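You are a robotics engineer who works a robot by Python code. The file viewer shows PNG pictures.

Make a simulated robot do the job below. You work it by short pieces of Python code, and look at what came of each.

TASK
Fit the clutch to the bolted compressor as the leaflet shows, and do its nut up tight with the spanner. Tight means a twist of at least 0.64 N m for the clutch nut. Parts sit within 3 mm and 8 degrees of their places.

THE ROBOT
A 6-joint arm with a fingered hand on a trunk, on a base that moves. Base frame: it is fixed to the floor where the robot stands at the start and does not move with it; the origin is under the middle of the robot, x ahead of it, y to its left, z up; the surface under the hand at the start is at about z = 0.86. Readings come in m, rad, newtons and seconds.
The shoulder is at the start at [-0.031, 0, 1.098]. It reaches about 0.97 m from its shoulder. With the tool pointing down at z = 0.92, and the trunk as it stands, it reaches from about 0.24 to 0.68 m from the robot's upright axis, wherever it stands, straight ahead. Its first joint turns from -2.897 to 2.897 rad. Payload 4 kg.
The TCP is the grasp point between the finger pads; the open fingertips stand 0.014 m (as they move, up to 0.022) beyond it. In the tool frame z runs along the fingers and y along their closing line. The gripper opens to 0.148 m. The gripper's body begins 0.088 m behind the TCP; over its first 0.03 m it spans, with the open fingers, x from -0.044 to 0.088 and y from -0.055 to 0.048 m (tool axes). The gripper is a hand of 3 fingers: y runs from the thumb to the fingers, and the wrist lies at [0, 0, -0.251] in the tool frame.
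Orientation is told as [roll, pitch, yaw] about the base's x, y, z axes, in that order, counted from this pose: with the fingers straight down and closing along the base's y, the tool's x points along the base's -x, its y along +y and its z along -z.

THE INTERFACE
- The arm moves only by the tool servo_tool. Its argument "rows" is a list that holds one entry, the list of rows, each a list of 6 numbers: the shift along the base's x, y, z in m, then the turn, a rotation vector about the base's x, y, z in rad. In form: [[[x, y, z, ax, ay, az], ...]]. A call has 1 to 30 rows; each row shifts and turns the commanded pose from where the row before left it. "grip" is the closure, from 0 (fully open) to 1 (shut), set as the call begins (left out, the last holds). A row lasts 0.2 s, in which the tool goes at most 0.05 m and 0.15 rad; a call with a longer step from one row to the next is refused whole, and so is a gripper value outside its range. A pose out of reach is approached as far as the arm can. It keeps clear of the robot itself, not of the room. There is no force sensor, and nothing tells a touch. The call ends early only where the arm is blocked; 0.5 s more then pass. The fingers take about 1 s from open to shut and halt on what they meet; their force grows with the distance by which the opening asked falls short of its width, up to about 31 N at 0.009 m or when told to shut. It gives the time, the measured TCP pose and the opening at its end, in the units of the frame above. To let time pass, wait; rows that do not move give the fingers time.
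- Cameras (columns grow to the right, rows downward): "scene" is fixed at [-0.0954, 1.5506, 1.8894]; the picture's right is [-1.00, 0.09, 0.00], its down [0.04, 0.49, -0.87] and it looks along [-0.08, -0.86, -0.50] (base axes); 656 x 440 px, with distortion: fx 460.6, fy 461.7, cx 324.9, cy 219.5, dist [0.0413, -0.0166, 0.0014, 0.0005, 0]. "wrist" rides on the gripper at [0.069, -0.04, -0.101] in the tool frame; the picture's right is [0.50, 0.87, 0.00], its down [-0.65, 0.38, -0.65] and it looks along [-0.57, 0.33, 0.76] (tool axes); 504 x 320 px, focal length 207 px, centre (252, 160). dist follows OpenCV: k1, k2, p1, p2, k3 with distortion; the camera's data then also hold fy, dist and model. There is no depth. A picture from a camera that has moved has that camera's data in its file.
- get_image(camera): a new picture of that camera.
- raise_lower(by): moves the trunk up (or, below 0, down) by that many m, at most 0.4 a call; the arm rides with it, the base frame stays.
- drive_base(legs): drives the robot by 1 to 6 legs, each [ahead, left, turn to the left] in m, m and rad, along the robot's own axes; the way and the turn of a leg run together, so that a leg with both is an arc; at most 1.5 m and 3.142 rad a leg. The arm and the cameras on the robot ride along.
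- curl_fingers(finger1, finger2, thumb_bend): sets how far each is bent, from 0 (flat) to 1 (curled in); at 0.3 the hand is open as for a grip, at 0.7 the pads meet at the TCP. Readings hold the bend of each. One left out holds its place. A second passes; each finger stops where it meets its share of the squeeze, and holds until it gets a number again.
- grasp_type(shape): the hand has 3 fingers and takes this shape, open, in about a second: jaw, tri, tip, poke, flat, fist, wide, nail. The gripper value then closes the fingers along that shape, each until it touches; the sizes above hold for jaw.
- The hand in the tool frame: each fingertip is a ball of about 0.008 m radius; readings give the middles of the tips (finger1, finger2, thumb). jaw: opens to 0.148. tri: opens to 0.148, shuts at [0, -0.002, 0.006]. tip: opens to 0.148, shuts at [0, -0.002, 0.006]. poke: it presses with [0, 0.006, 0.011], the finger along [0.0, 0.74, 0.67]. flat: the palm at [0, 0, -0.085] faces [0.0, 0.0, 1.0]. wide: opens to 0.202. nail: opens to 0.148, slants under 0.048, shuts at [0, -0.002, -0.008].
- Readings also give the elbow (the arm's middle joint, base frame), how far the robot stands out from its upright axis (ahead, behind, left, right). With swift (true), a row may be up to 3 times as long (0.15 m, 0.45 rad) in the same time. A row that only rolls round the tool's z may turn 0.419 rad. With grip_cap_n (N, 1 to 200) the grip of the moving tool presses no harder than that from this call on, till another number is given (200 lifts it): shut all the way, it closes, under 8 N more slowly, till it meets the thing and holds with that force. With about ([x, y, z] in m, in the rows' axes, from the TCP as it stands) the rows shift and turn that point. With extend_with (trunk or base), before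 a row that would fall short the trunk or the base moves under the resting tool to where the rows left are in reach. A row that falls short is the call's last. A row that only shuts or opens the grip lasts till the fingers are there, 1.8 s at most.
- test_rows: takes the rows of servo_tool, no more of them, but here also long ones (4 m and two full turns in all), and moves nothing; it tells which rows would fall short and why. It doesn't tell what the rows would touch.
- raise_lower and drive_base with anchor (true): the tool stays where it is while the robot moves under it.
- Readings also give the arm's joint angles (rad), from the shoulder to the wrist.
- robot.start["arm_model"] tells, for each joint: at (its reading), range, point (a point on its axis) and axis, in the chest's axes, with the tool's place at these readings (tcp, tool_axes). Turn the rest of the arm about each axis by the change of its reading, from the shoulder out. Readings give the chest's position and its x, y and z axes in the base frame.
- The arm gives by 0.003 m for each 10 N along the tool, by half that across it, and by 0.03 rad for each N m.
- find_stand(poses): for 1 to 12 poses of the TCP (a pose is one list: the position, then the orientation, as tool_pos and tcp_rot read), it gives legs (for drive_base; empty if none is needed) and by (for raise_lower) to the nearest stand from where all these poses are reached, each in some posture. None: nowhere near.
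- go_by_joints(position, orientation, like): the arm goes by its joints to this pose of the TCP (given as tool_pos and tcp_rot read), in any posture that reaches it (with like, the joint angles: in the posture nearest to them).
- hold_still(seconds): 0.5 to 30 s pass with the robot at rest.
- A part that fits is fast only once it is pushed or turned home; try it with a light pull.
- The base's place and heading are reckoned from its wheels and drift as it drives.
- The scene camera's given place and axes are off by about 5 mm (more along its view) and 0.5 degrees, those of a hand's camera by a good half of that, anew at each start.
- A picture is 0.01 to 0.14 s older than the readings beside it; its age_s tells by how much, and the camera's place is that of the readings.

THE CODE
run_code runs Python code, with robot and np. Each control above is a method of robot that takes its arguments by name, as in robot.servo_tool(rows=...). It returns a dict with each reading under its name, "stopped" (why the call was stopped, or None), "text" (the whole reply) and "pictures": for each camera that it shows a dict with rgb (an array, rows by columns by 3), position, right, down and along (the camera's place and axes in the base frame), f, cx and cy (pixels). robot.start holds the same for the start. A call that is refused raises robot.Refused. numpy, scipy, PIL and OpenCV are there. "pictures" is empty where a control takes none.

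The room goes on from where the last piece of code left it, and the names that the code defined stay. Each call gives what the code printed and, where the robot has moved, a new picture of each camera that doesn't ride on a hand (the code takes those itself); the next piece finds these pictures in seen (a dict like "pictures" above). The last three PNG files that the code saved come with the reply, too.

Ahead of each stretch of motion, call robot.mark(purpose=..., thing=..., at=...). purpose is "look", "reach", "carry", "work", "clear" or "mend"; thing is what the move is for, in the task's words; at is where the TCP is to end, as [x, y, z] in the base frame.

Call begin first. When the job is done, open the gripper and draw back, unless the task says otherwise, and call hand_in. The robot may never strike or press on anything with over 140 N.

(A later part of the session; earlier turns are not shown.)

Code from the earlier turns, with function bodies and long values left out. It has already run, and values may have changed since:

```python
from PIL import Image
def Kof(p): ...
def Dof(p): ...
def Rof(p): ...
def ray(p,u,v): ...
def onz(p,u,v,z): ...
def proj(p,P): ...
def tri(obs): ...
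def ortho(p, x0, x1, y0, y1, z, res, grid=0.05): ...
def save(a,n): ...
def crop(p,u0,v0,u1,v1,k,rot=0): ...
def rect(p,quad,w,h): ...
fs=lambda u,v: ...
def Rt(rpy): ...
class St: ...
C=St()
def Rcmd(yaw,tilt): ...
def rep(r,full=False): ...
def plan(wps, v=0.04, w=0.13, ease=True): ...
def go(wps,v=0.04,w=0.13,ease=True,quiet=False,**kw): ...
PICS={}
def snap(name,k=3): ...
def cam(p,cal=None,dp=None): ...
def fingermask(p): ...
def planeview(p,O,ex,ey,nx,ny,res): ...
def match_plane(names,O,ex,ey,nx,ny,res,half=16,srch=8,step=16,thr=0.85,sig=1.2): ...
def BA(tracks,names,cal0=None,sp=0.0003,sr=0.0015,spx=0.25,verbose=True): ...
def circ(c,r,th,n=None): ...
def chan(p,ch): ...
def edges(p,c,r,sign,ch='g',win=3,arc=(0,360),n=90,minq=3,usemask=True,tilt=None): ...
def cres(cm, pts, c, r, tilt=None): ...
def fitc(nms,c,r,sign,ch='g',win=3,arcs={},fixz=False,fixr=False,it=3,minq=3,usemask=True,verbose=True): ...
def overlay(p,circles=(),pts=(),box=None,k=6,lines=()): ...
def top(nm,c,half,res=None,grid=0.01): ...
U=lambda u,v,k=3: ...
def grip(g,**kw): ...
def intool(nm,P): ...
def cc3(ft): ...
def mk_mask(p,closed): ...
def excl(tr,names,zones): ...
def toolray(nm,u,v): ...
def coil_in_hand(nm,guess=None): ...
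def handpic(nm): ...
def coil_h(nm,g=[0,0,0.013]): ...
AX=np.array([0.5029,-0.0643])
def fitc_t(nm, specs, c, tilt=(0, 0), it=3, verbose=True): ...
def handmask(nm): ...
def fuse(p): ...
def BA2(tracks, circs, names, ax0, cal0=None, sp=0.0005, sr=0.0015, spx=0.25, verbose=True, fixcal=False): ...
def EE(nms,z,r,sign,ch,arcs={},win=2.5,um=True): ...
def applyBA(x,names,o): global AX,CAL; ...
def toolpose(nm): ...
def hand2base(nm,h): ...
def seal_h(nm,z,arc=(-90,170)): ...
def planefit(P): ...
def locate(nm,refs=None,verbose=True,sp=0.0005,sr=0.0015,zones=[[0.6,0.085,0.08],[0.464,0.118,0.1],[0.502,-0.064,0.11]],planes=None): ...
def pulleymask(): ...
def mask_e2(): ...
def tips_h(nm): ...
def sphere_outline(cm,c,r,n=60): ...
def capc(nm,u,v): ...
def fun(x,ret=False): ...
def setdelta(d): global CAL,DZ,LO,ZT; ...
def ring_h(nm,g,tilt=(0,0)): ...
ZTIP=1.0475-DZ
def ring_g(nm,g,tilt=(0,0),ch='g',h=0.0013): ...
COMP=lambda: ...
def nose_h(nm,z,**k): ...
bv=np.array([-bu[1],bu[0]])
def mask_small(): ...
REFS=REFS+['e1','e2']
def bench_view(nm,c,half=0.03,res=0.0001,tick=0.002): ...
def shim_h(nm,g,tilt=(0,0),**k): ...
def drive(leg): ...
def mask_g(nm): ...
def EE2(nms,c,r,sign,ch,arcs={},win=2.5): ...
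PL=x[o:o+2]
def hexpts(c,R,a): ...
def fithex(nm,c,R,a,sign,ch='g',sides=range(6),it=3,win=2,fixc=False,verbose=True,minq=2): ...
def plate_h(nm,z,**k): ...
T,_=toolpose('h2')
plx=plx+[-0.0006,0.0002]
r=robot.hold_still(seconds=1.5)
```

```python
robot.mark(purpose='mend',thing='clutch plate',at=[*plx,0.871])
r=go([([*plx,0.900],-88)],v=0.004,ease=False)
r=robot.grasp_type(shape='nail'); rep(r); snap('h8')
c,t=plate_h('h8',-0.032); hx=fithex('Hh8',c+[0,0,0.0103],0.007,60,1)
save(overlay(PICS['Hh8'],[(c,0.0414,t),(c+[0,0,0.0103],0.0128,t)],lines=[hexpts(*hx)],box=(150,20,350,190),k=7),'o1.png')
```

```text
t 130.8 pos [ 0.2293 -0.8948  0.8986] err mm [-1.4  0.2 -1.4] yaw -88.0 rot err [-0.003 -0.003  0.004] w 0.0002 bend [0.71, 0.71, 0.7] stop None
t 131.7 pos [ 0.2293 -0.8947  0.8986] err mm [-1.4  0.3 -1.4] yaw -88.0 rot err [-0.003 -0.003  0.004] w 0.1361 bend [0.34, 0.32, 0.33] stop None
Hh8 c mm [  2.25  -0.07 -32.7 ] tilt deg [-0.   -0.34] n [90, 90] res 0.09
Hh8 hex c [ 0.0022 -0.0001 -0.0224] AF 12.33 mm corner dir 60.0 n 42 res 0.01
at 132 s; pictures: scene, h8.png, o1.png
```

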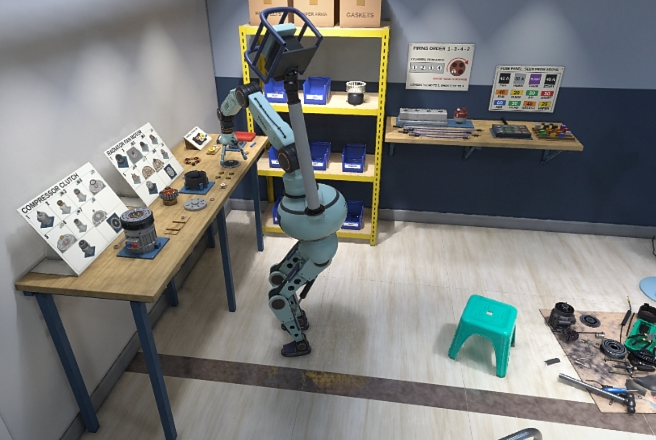

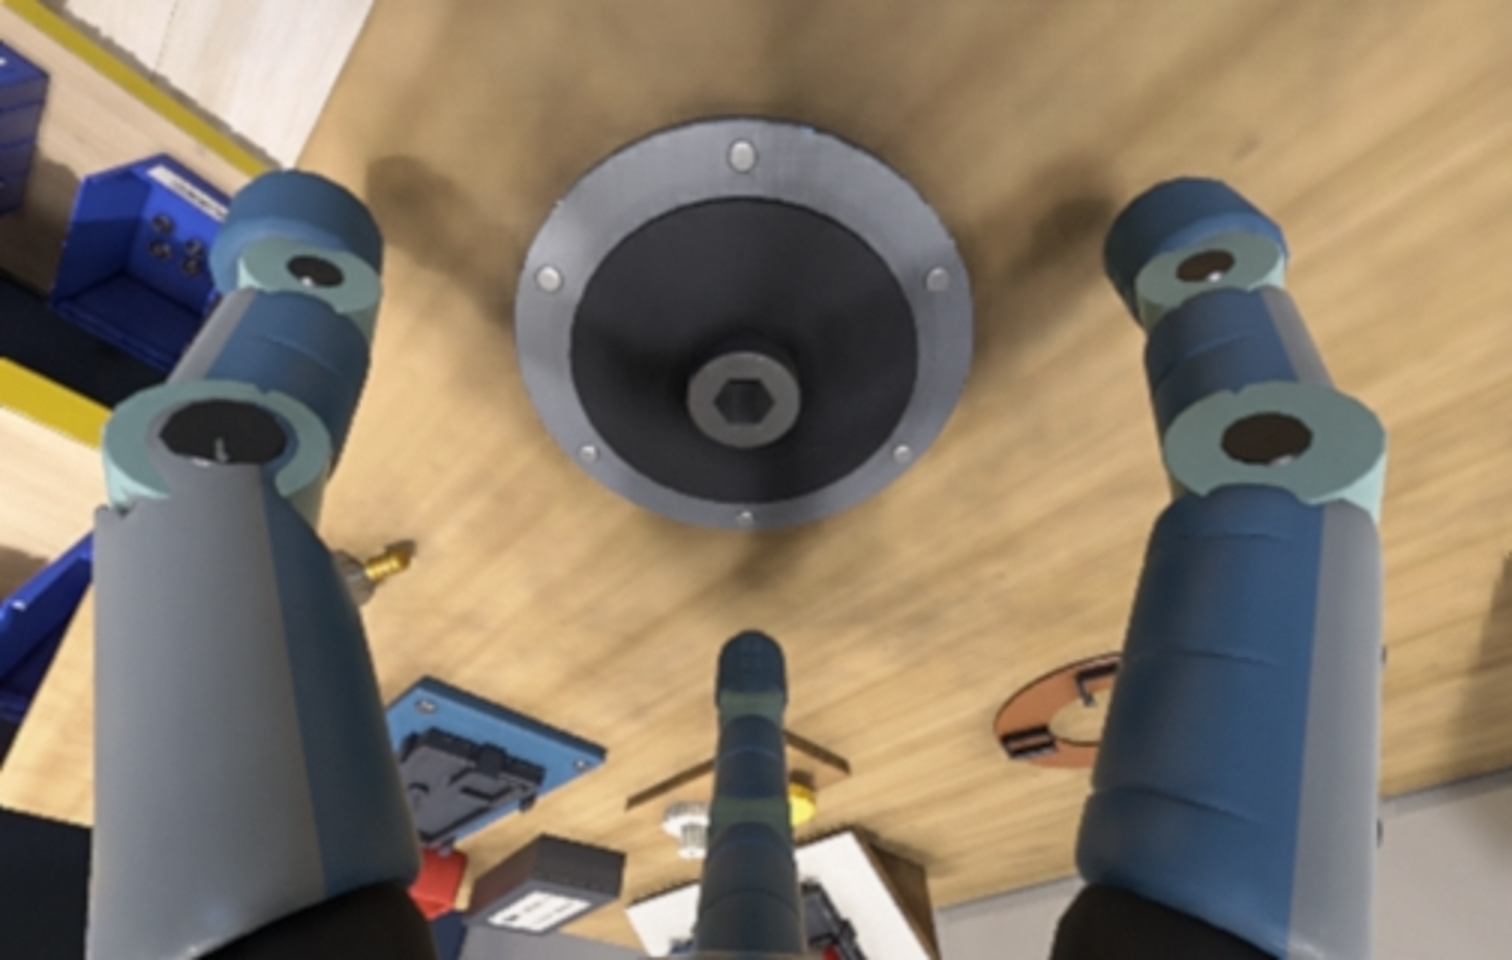

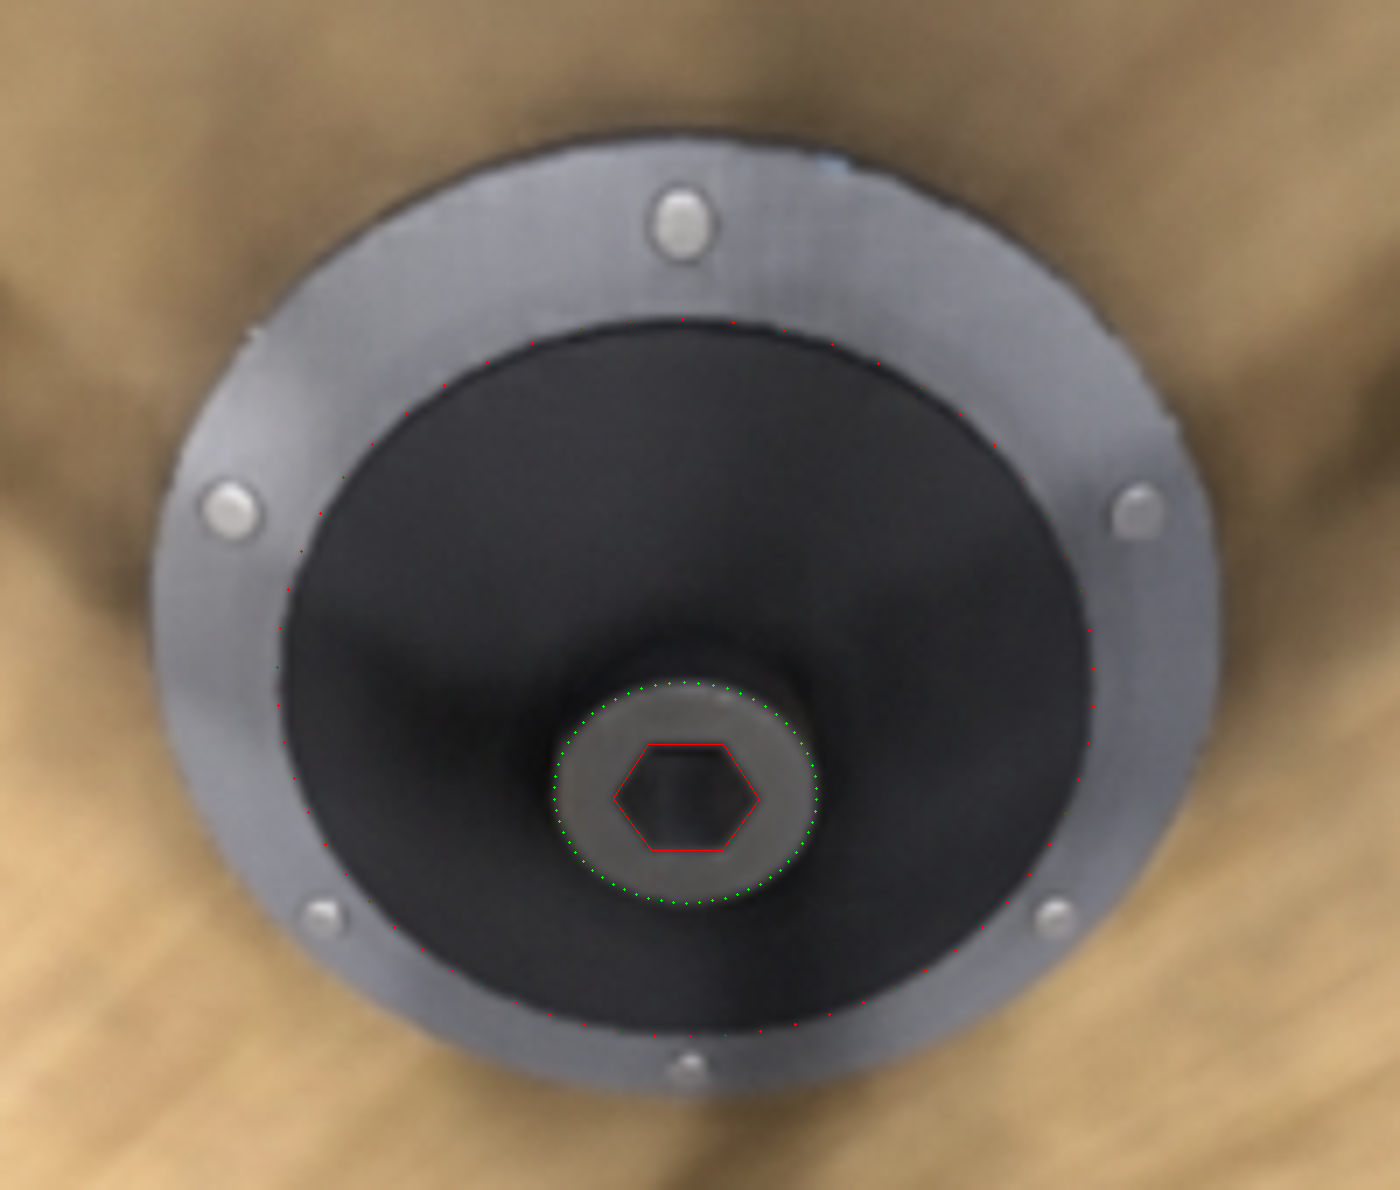

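```python
plx=plx+[0.0,-0.0022]
r=go([([*plx,0.890],-88)],v=0.0018,ease=False,grip=0.73); print(r['fingertips'])
r=go([([*plx,0.8745],-88)],v=0.005,ease=False); print(r['fingertips']); snap('h9',0); c,t=plate_h('h9',-0.007)
save(crop(PICS['h9'],150,50,350,220,7),'o1.png')
```

```text
t 133.6 pos [ 0.2282 -0.8987  0.8891] err mm [-2.5 -1.5 -0.9] yaw -88.0 rot err [-0.001 -0.003  0.004] w 0.0532 bend [0.61, 0.61, 0.46] stop None
[[0.0269, 0.0149, -0.0084], [-0.0272, 0.0146, -0.0074], [0.0002, -0.0386, 0.0012]]
t 135.0 pos [ 0.2294 -0.8981  0.8725] err mm [-1.3 -0.9 -2. ] yaw -88.0 rot err [-0.001 -0.003  0.004] w 0.039 bend [0.63, 0.64, 0.53] stop None
[[0.0245, 0.0136, -0.0074], [-0.0245, 0.0142, -0.0073], [0.0, -0.0278, -0.0089]]
Hh9 c mm [-0.76 -0.35 -6.14] tilt deg [ 0.01 -0.4 ] n [78, 90] res 0.1
at 135 s; pictures: scene, o1.png
```

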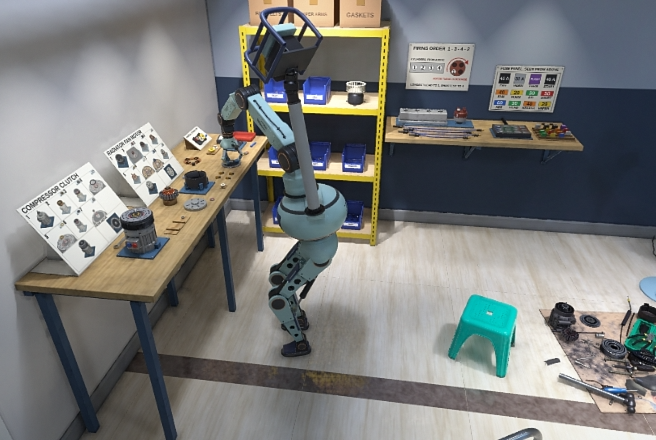

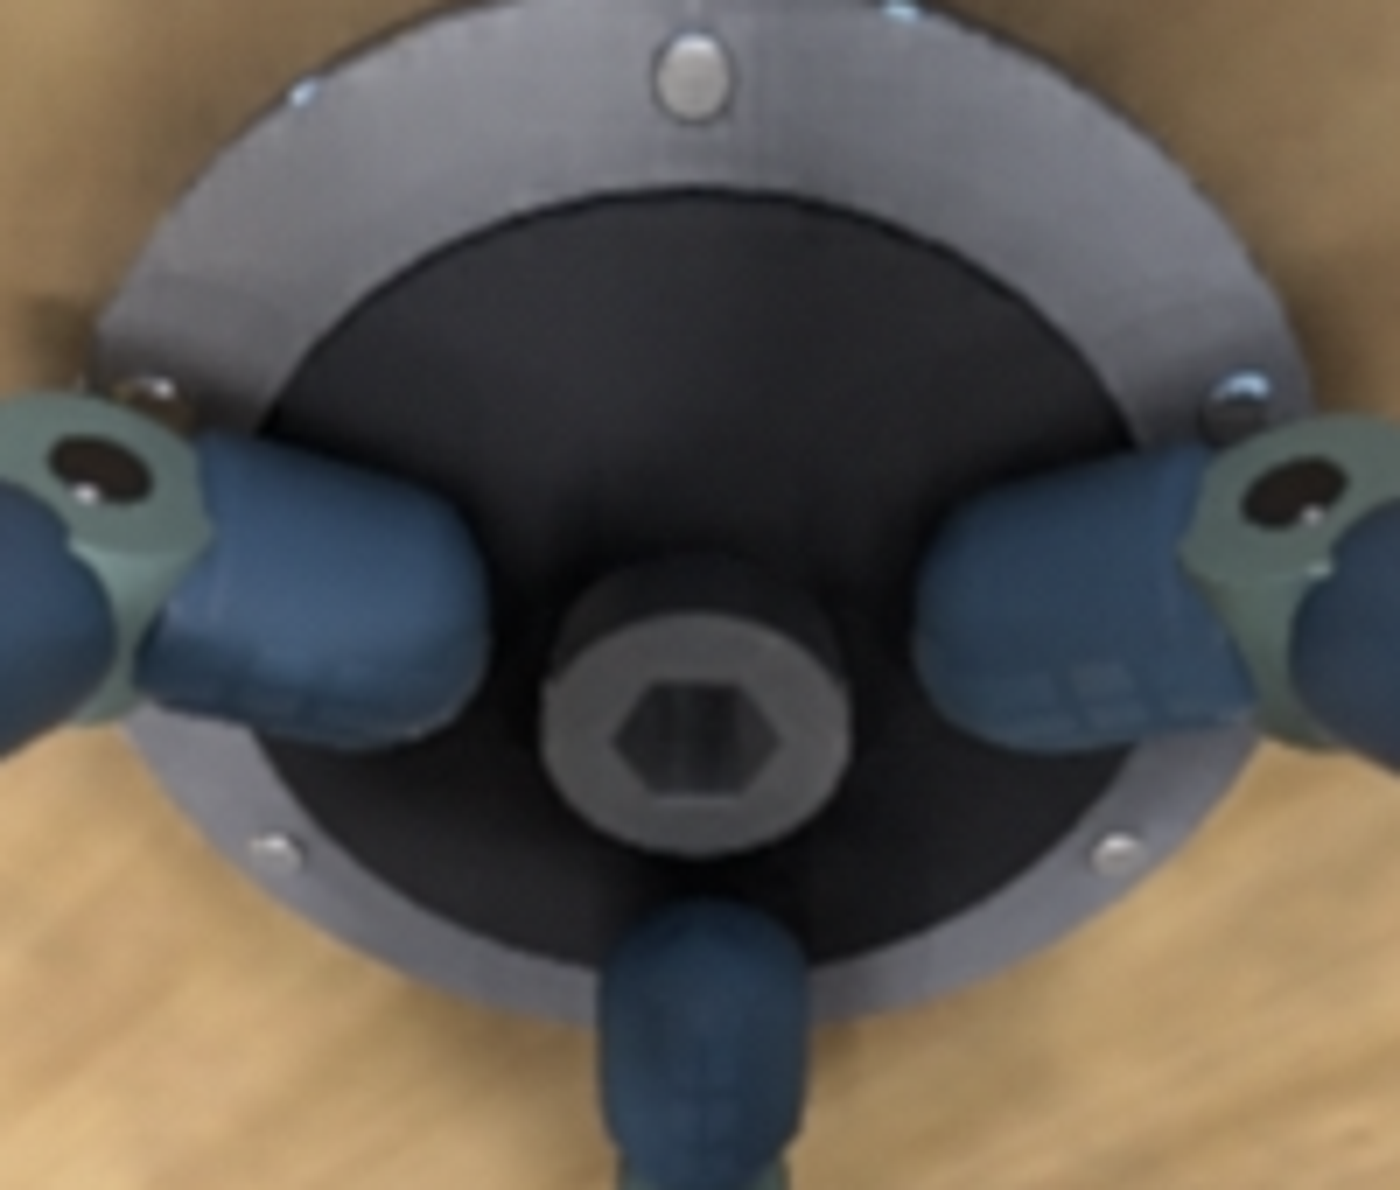

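```python
plx=plx+[-0.0003,0.0006]
r=go([([*plx,0.8698],-88)],v=0.0018,ease=False); print(r['fingertips']); snap('h10',0); c,t=plate_h('h10',-0.003)
r=grip(1.0,grip_cap_n=14); r=robot.hold_still(seconds=0.5); rep(r); print(r['fingertips']); snap('h11',0); c,t=plate_h('h11',-0.003)
save(crop(PICS['h11'],150,50,350,220,7),'o1.png')
```

```text
t 136.0 pos [ 0.2301 -0.8961  0.8696] err mm [-0.3  0.5 -0.2] yaw -88.0 rot err [-0.001 -0.005  0.004] w 0.039 bend [0.64, 0.64, 0.53] stop None
[[0.0245, 0.0136, -0.0074], [-0.0245, 0.0142, -0.0073], [0.0, -0.0278, -0.0089]]
Hh10 c mm [ 0.3  -0.45 -2.84] tilt deg [-0.   -0.44] n [74, 90] res 0.09
t 136.7 pos [ 0.2299 -0.8961  0.8692] err mm [-0.5  0.5 -0.6] yaw -88.0 rot err [-0.001 -0.003  0.004] w 0.0276 bend [0.68, 0.69, 0.57] stop None
[[0.0179, 0.0098, -0.008], [-0.0185, 0.0095, -0.0082], [0.0004, -0.0204, -0.0078]]
t 137.2 pos [ 0.2301 -0.8963  0.8697] err mm [-0.3  0.3 -0.1] yaw -88.0 rot err [-0.003 -0.003  0.004] w 0.0195 bend [0.7, 0.71, 0.57] stop None
[[0.0146, 0.0086, -0.0088], [-0.0144, 0.0082, -0.0078], [0.0001, -0.0186, -0.0087]]
Hh11 c mm [ 0.14 -0.38 -2.98] tilt deg [-0.01 -0.35] n [72, 90] res 0.1
at 137 s; pictures: scene, o1.png
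```

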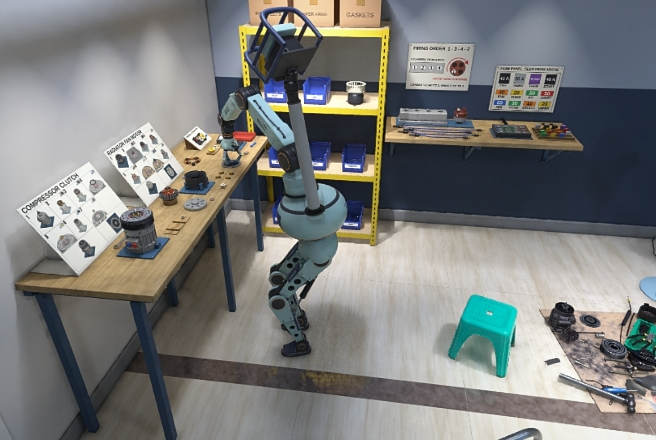

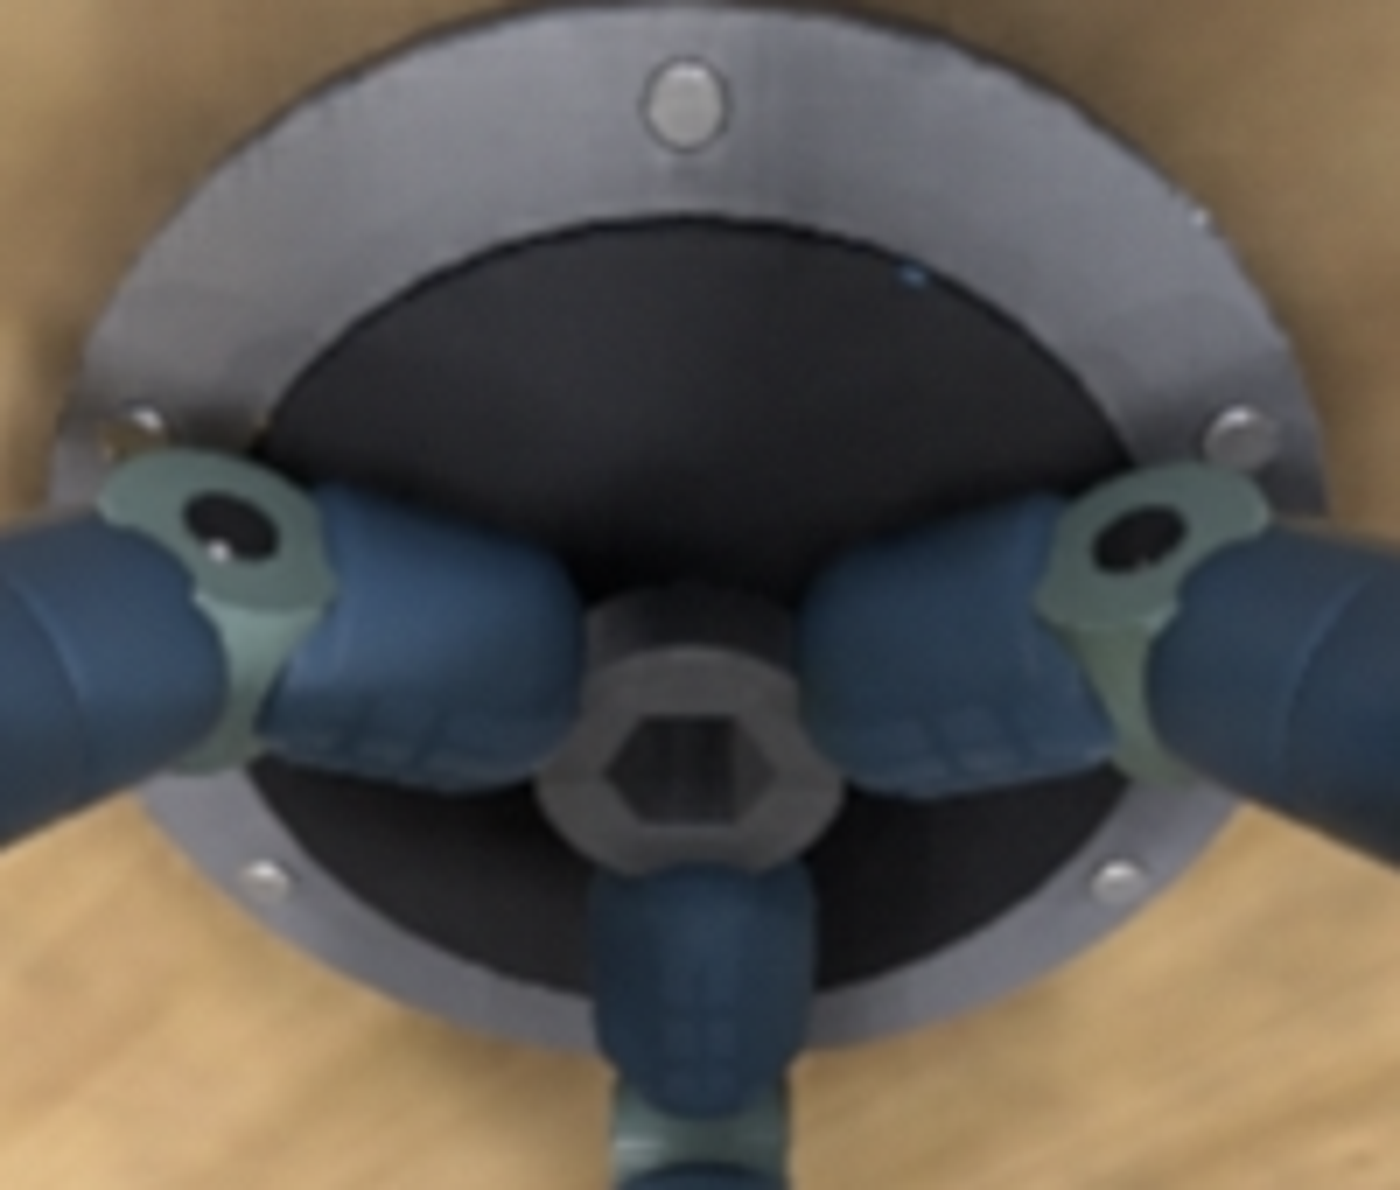

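```python
robot.mark(purpose='carry',thing='clutch plate',at=[0.5022,-0.0644,1.022])
r=go([([*plx,0.879],-88)],v=0.002,ease=False); print(r['fingertips']); snap('h12',0); c,t=plate_h('h12',-0.003)
if r['width']>0.018:
    r=robot.hold_still(seconds=1.5); rep(r); print(r['fingertips']); snap('h13',0); c,t=plate_h('h13',-0.003)
    save(crop(PICS['h13'],150,50,350,220,7),'o1.png')
else: save(crop(PICS['h12'],150,50,350,220,7),'o1.png')
```

```text
t 138.5 pos [ 0.2289 -0.8968  0.8771] err mm [-1.5 -0.2 -1.9] yaw -88.0 rot err [-0.003 -0.005  0.004] w 0.0195 bend [0.71, 0.72, 0.57] stop None
[[0.014, 0.0083, -0.0094], [-0.014, 0.0081, -0.0096], [0.0002, -0.0181, -0.0098]]
Hh12 c mm [ 0.27 -0.79 -1.62] tilt deg [-0.2  -0.36] n [75, 82] res 0.1
t 140.0 pos [ 0.229  -0.8968  0.8768] err mm [-1.4 -0.2 -2.2] yaw -88.0 rot err [-0.001 -0.003  0.004] w 0.0195 bend [0.71, 0.72, 0.57] stop None
[[0.014, 0.0083, -0.0094], [-0.014, 0.0081, -0.0096], [0.0002, -0.0181, -0.0098]]
Hh13 c mm [ 0.31 -0.76 -1.68] tilt deg [-0.22 -0.47] n [75, 83] res 0.1
at 140 s; pictures: scene, o1.png
```

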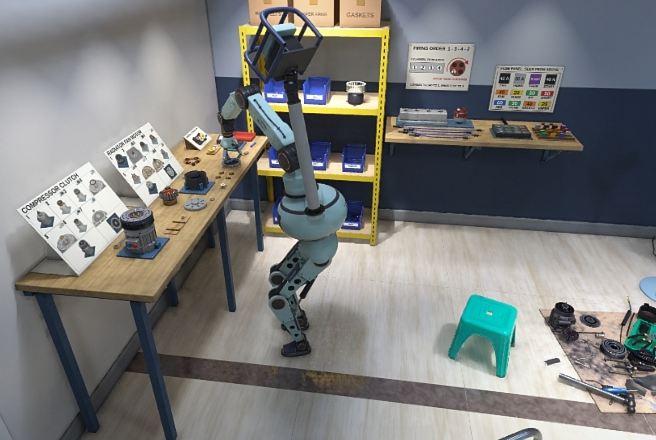

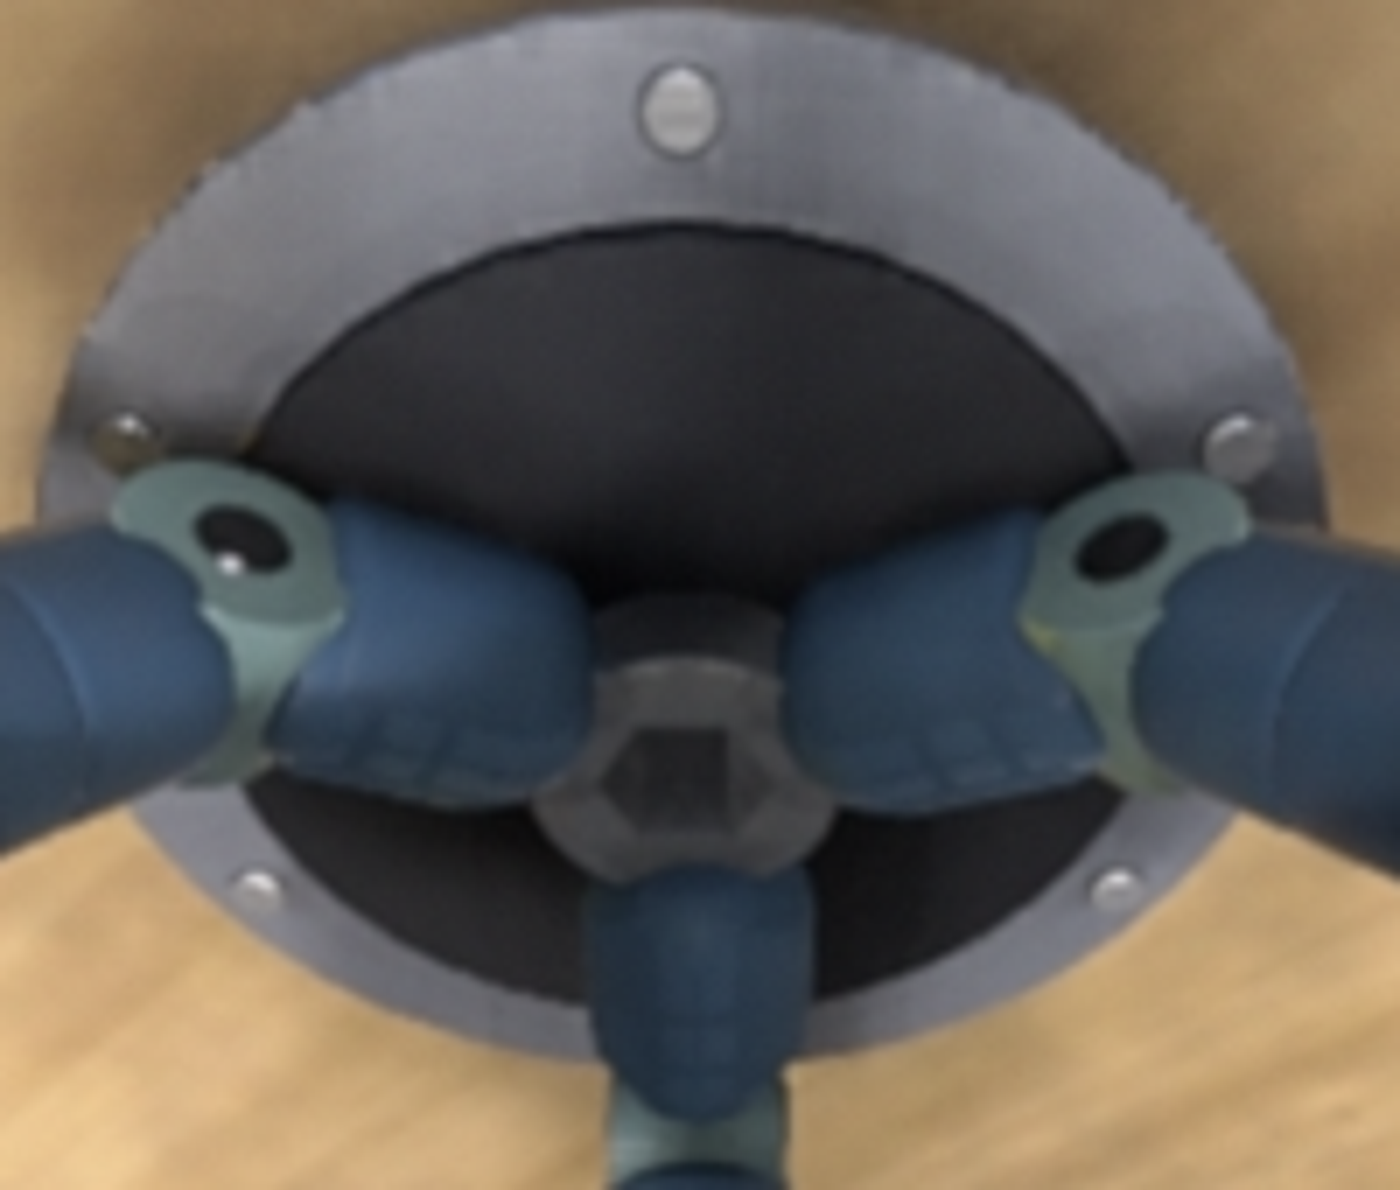

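```python
r=go([([*plx,0.93],-88)],v=0.008); snap('h14',0); c,t=plate_h('h14',-0.002)
if r['width']>0.018 and c[2]>-0.003:
    r=go([([plx[0]+0.005,plx[1]+0.015,0.985],-87),([0.26,-0.81,1.03],-84)],v=0.014); snap('h15',0); c,t=plate_h('h15',-0.002)
if r['width']>0.018 and c[2]>-0.003:
    r=go([([0.30,-0.70,1.06],-81),([0.432,-0.362,1.072],-73)],v=0.024); snap('h16'); c,t=plate_h('h16',-0.002)
```

```text
t 141.9 pos [ 0.2303 -0.8968  0.9284] err mm [-0.1 -0.2 -1.6] yaw -88.0 rot err [-0.001 -0.003  0.003] w 0.0192 bend [0.71, 0.72, 0.57] stop None
Hh14 c mm [ 0.29 -0.89 -1.77] tilt deg [ 0.04 -0.51] n [75, 81] res 0.1
t 144.6 pos [ 0.26   -0.8101  1.0278] err mm [ 0.  -0.1 -2.2] yaw -84.0 rot err [-0.    -0.005 -0.006] w 0.0192 bend [0.71, 0.72, 0.57] stop None
Hh15 c mm [ 0.24 -1.   -1.67] tilt deg [ 0.1  -0.37] n [75, 80] res 0.1
t 149.3 pos [ 0.4323 -0.3612  1.071 ] err mm [ 0.3  0.8 -1. ] yaw -73.0 rot err [ 0.    -0.001 -0.001] w 0.0192 bend [0.71, 0.72, 0.57] stop None
Hh16 c mm [ 0.23 -1.14 -1.94] tilt deg [ 0.36 -0.89] n [78, 81] res 0.1
at 149 s; pictures: scene, h16.png
```

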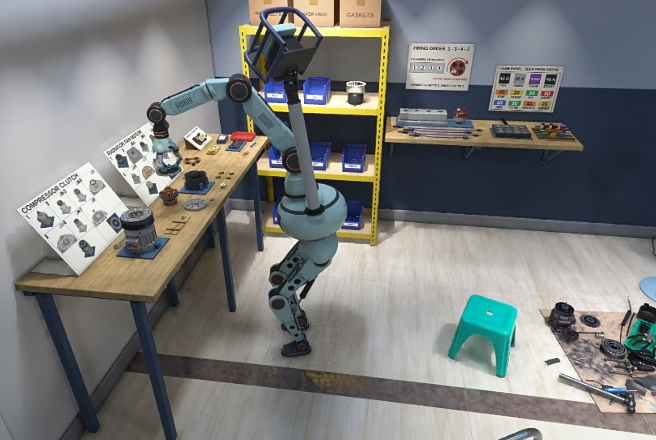

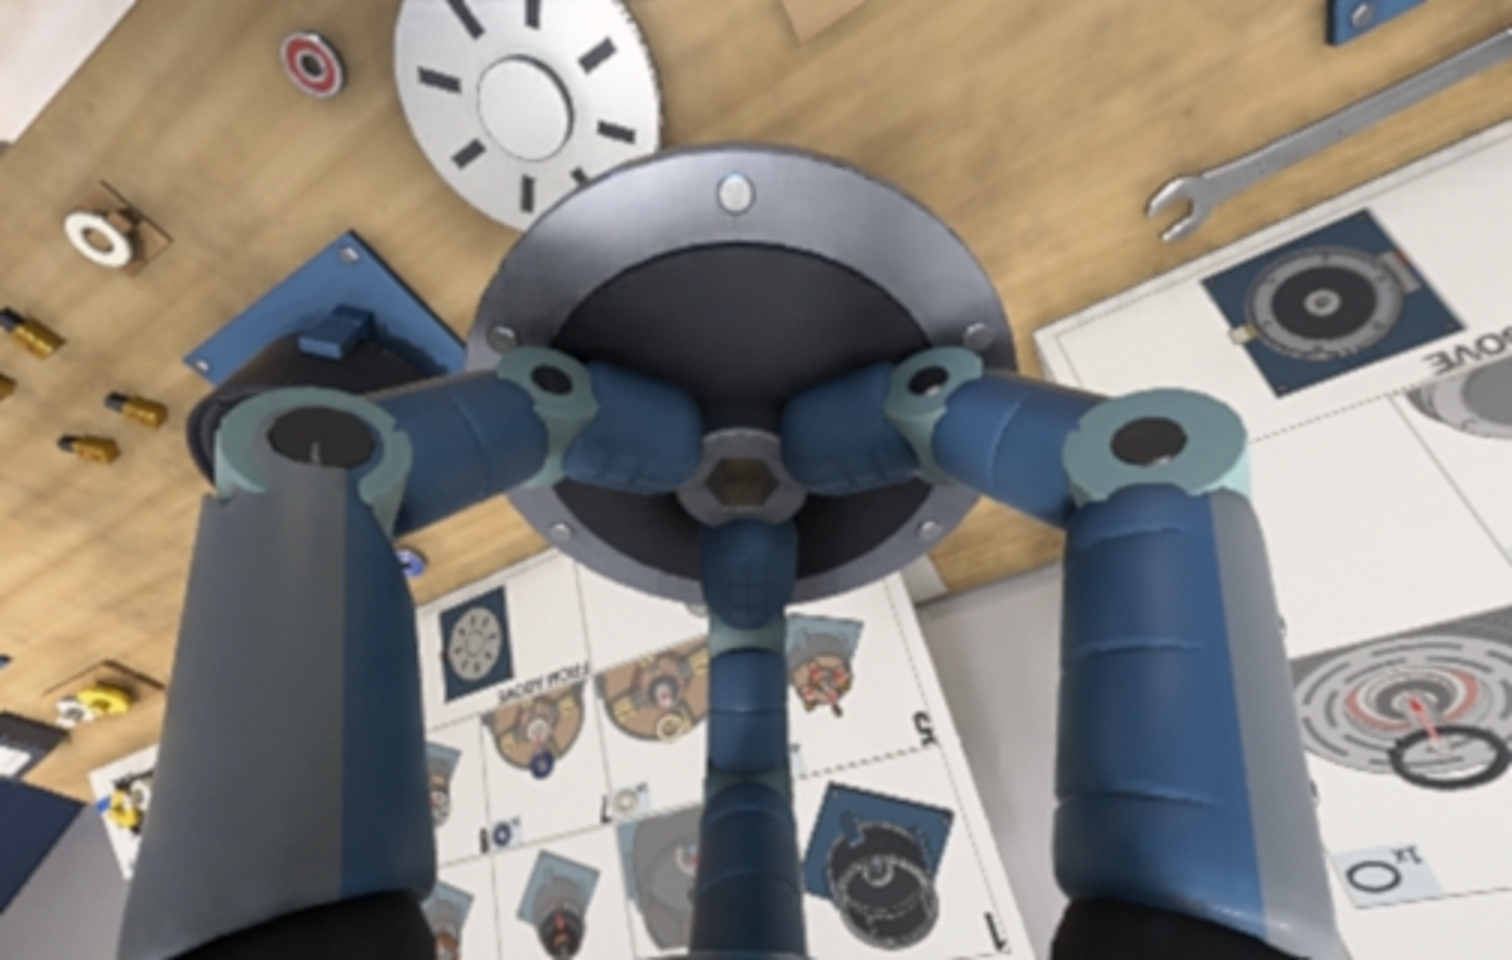

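```python
print(REFS)
p=snap('h17',3)
s=robot.get_image(camera='scene')['pictures']['scene']
Image.fromarray(s['rgb']).resize((656*2,440*2),Image.BICUBIC).save('scene.png')
```

```text
['a1', 'a2', 'a3', 'b1', 'b2', 'b3', 'c7', 'e1', 'e2']
at 149 s; pictures: h17.png, scene.png
```

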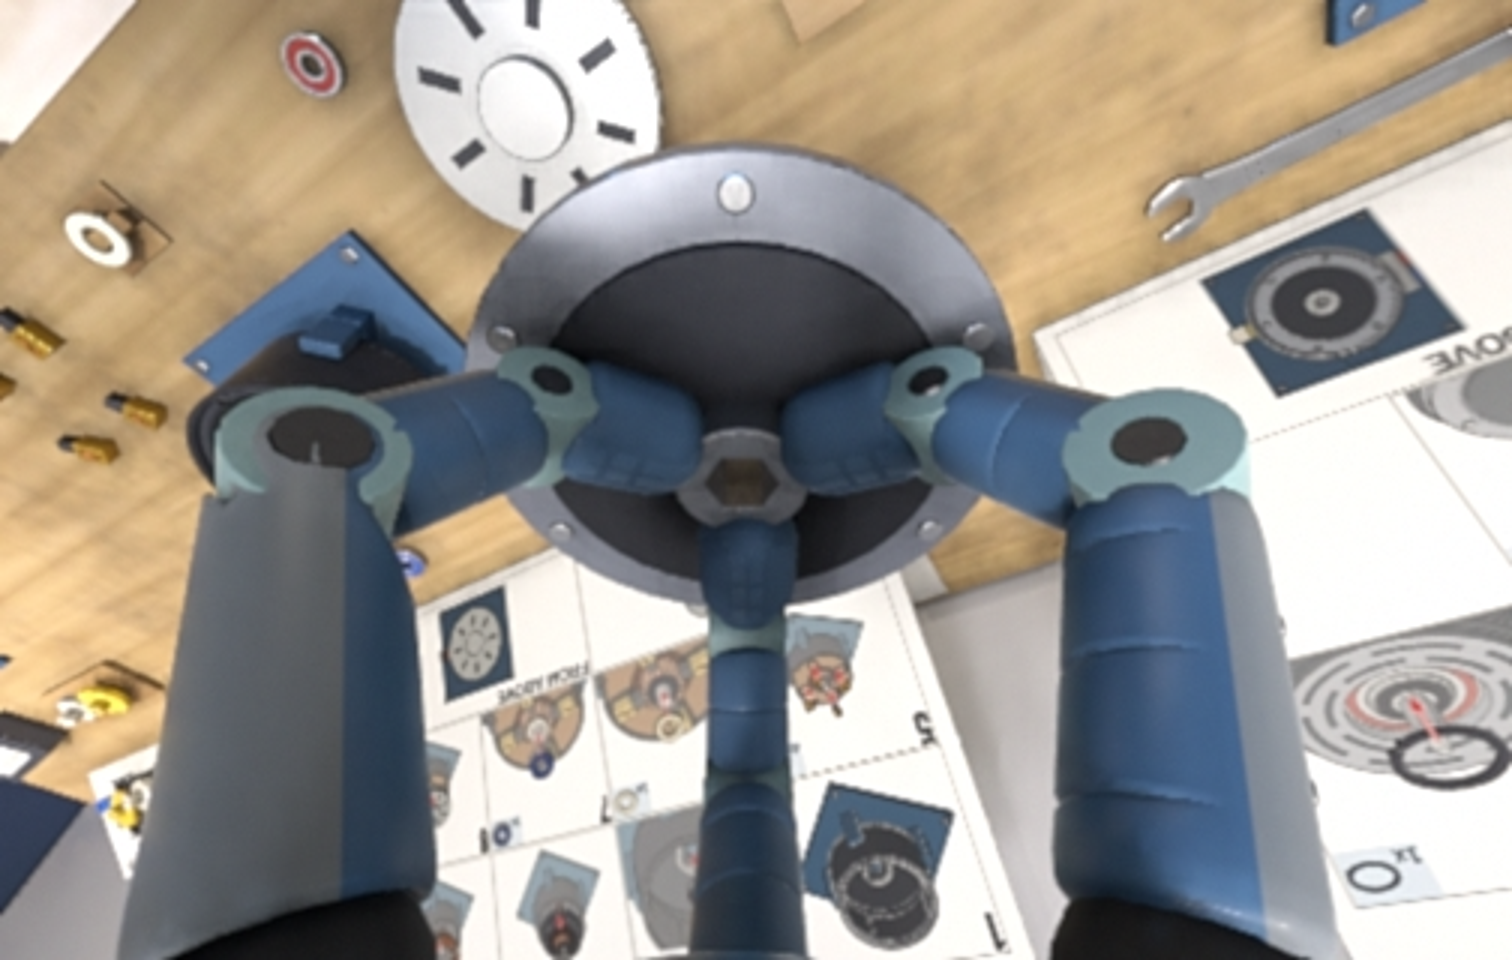

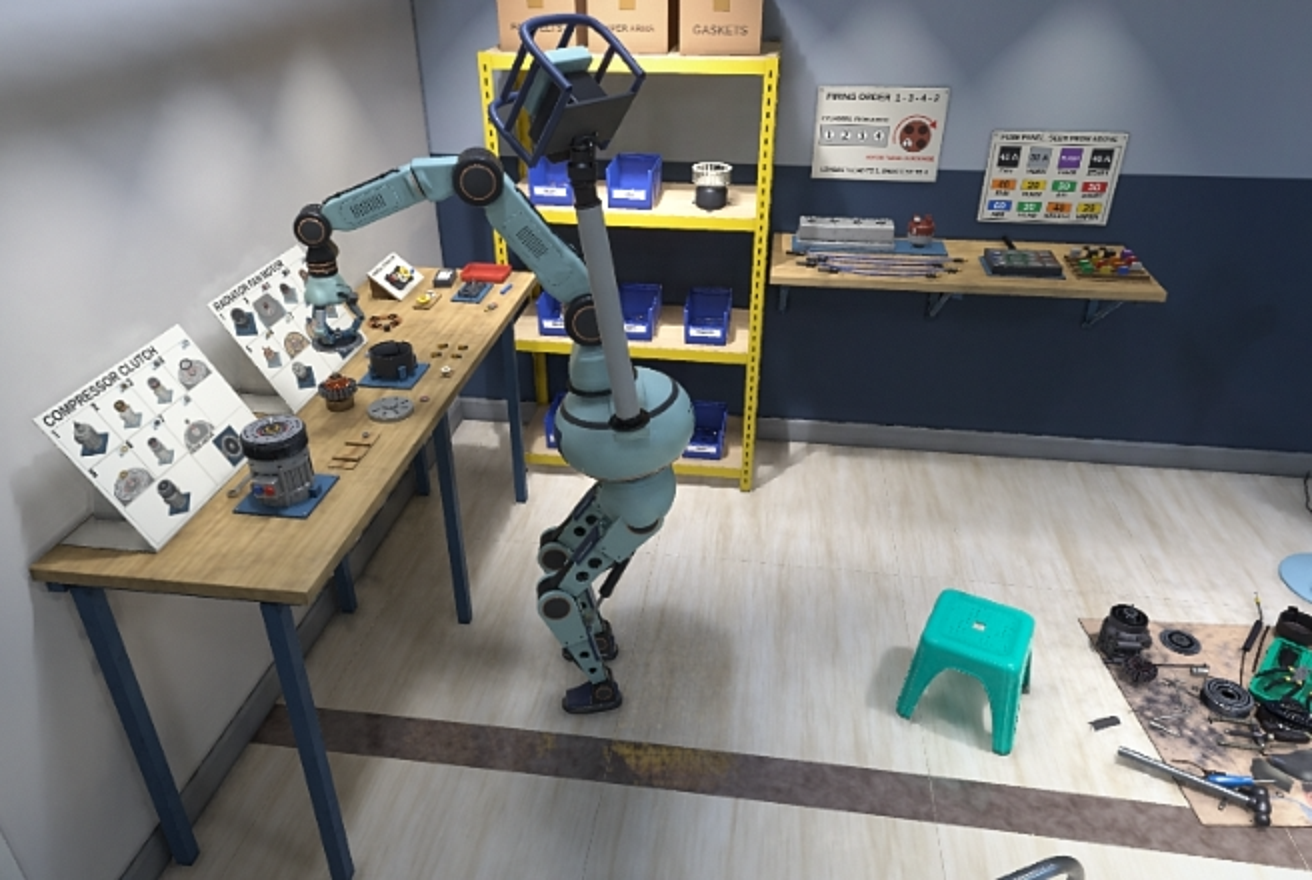

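```python
p=PICS['h17']; fuse(p)
cs=[];pts=[]
for d in (0.18,0.21,0.24):
    off=np.r_[-d*bv,0]
    pts.append(np.r_[AX,ZTIP]+off); cs.append((np.r_[AX,1.013]+off,0.056))
save(overlay(p,cs,pts,(0,0,504,320),3),'o.png')
print(robot.find_stand(poses=[[0.60,-0.155,0.865,0,0,0],[0.502,-0.064,1.03,0,0,0],[0.389,-0.285,0.865,0,0,0]]))
```

```text
{'stopped': None, 'text': 'legs: [[0.15, 0.15, 0.0]]\nby: 0.0', 'legs': [[0.15, 0.15, 0.0]], 'by': 0.0, 'pictures': {}}
at 149 s; pictures: scene, o.png
```

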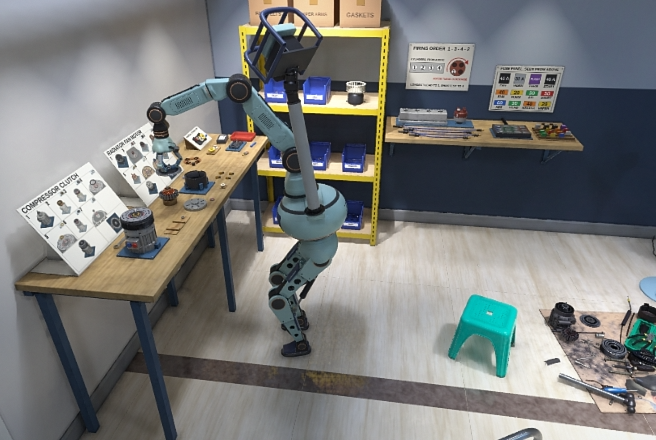

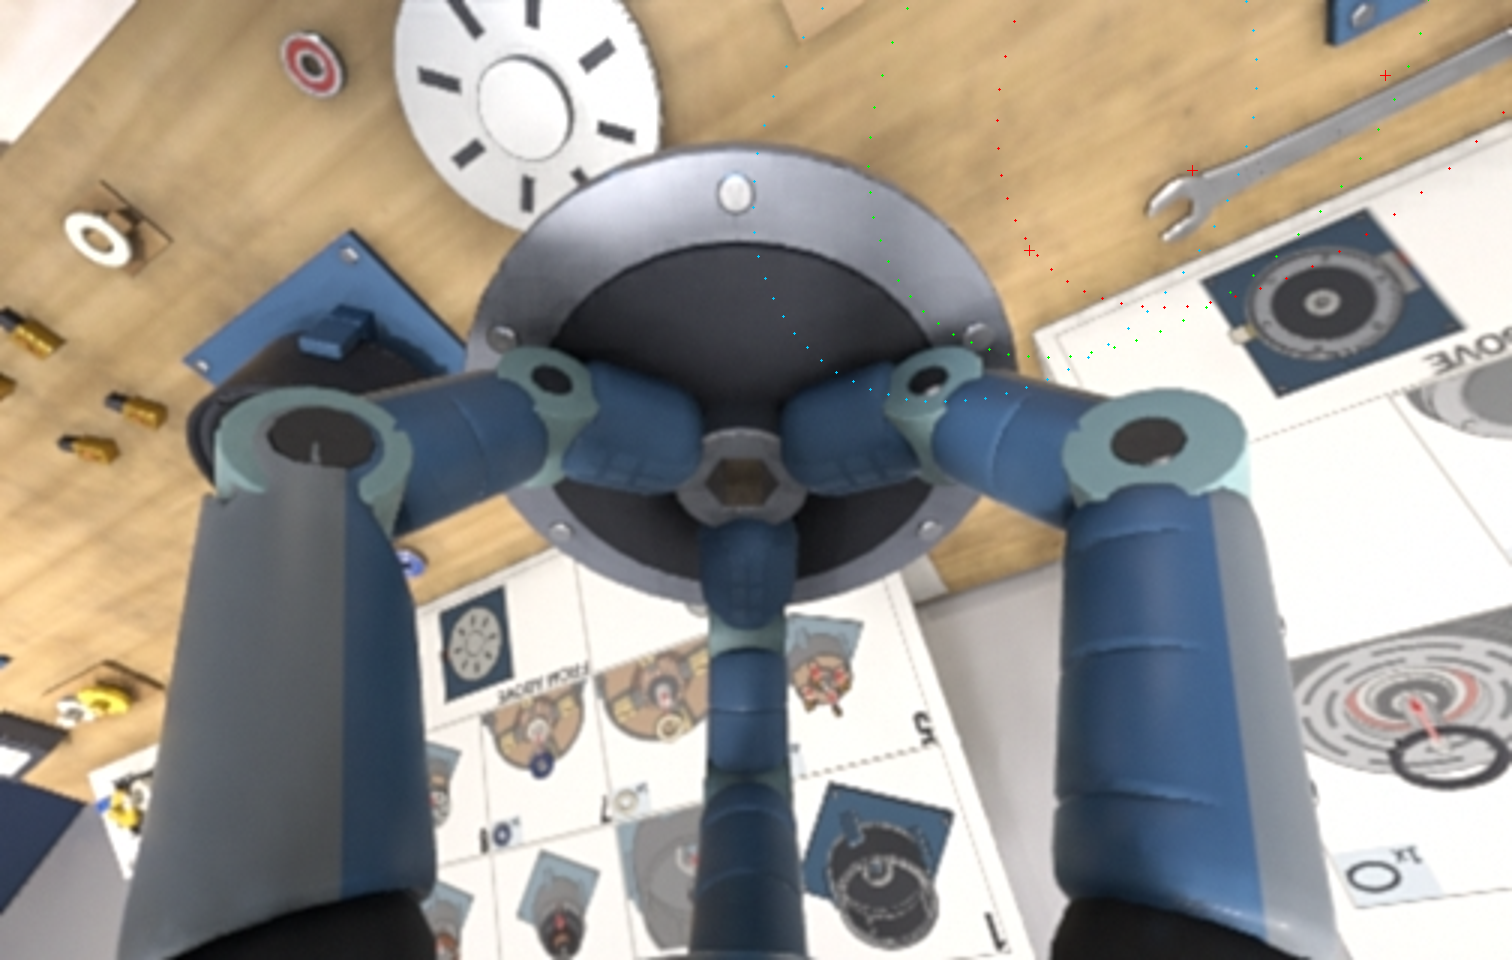

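```python
robot.mark(purpose='carry',thing='clutch plate',at=[0.502,-0.064,1.07])
r=drive([0.081,0.228,0])
p=snap('i0',3)
print(r['fingertips'], r['tcp_rot'])
c,t=plate_h('i0',-0.002)
```

```text
t 152.2 pos [ 0.5169 -0.1375  1.0701] err mm [-2.4 -1.8 -1.9] yaw -72.9 rot err [ 0.001 -0.001 -0.008] w 0.0189 bend [0.71, 0.72, 0.57] stop None
[-0.0009 -0.1665 -0.007 ]
[[0.0144, 0.0066, -0.009], [-0.0144, 0.0072, -0.0091], [0.0002, -0.0184, -0.0088]] [0.001, 0.001, -1.28]
Hi0 c mm [ 0.38 -1.07 -2.15] tilt deg [ 0.69 -0.8 ] n [77, 82] res 0.1
at 152 s; pictures: scene, i0.png
```

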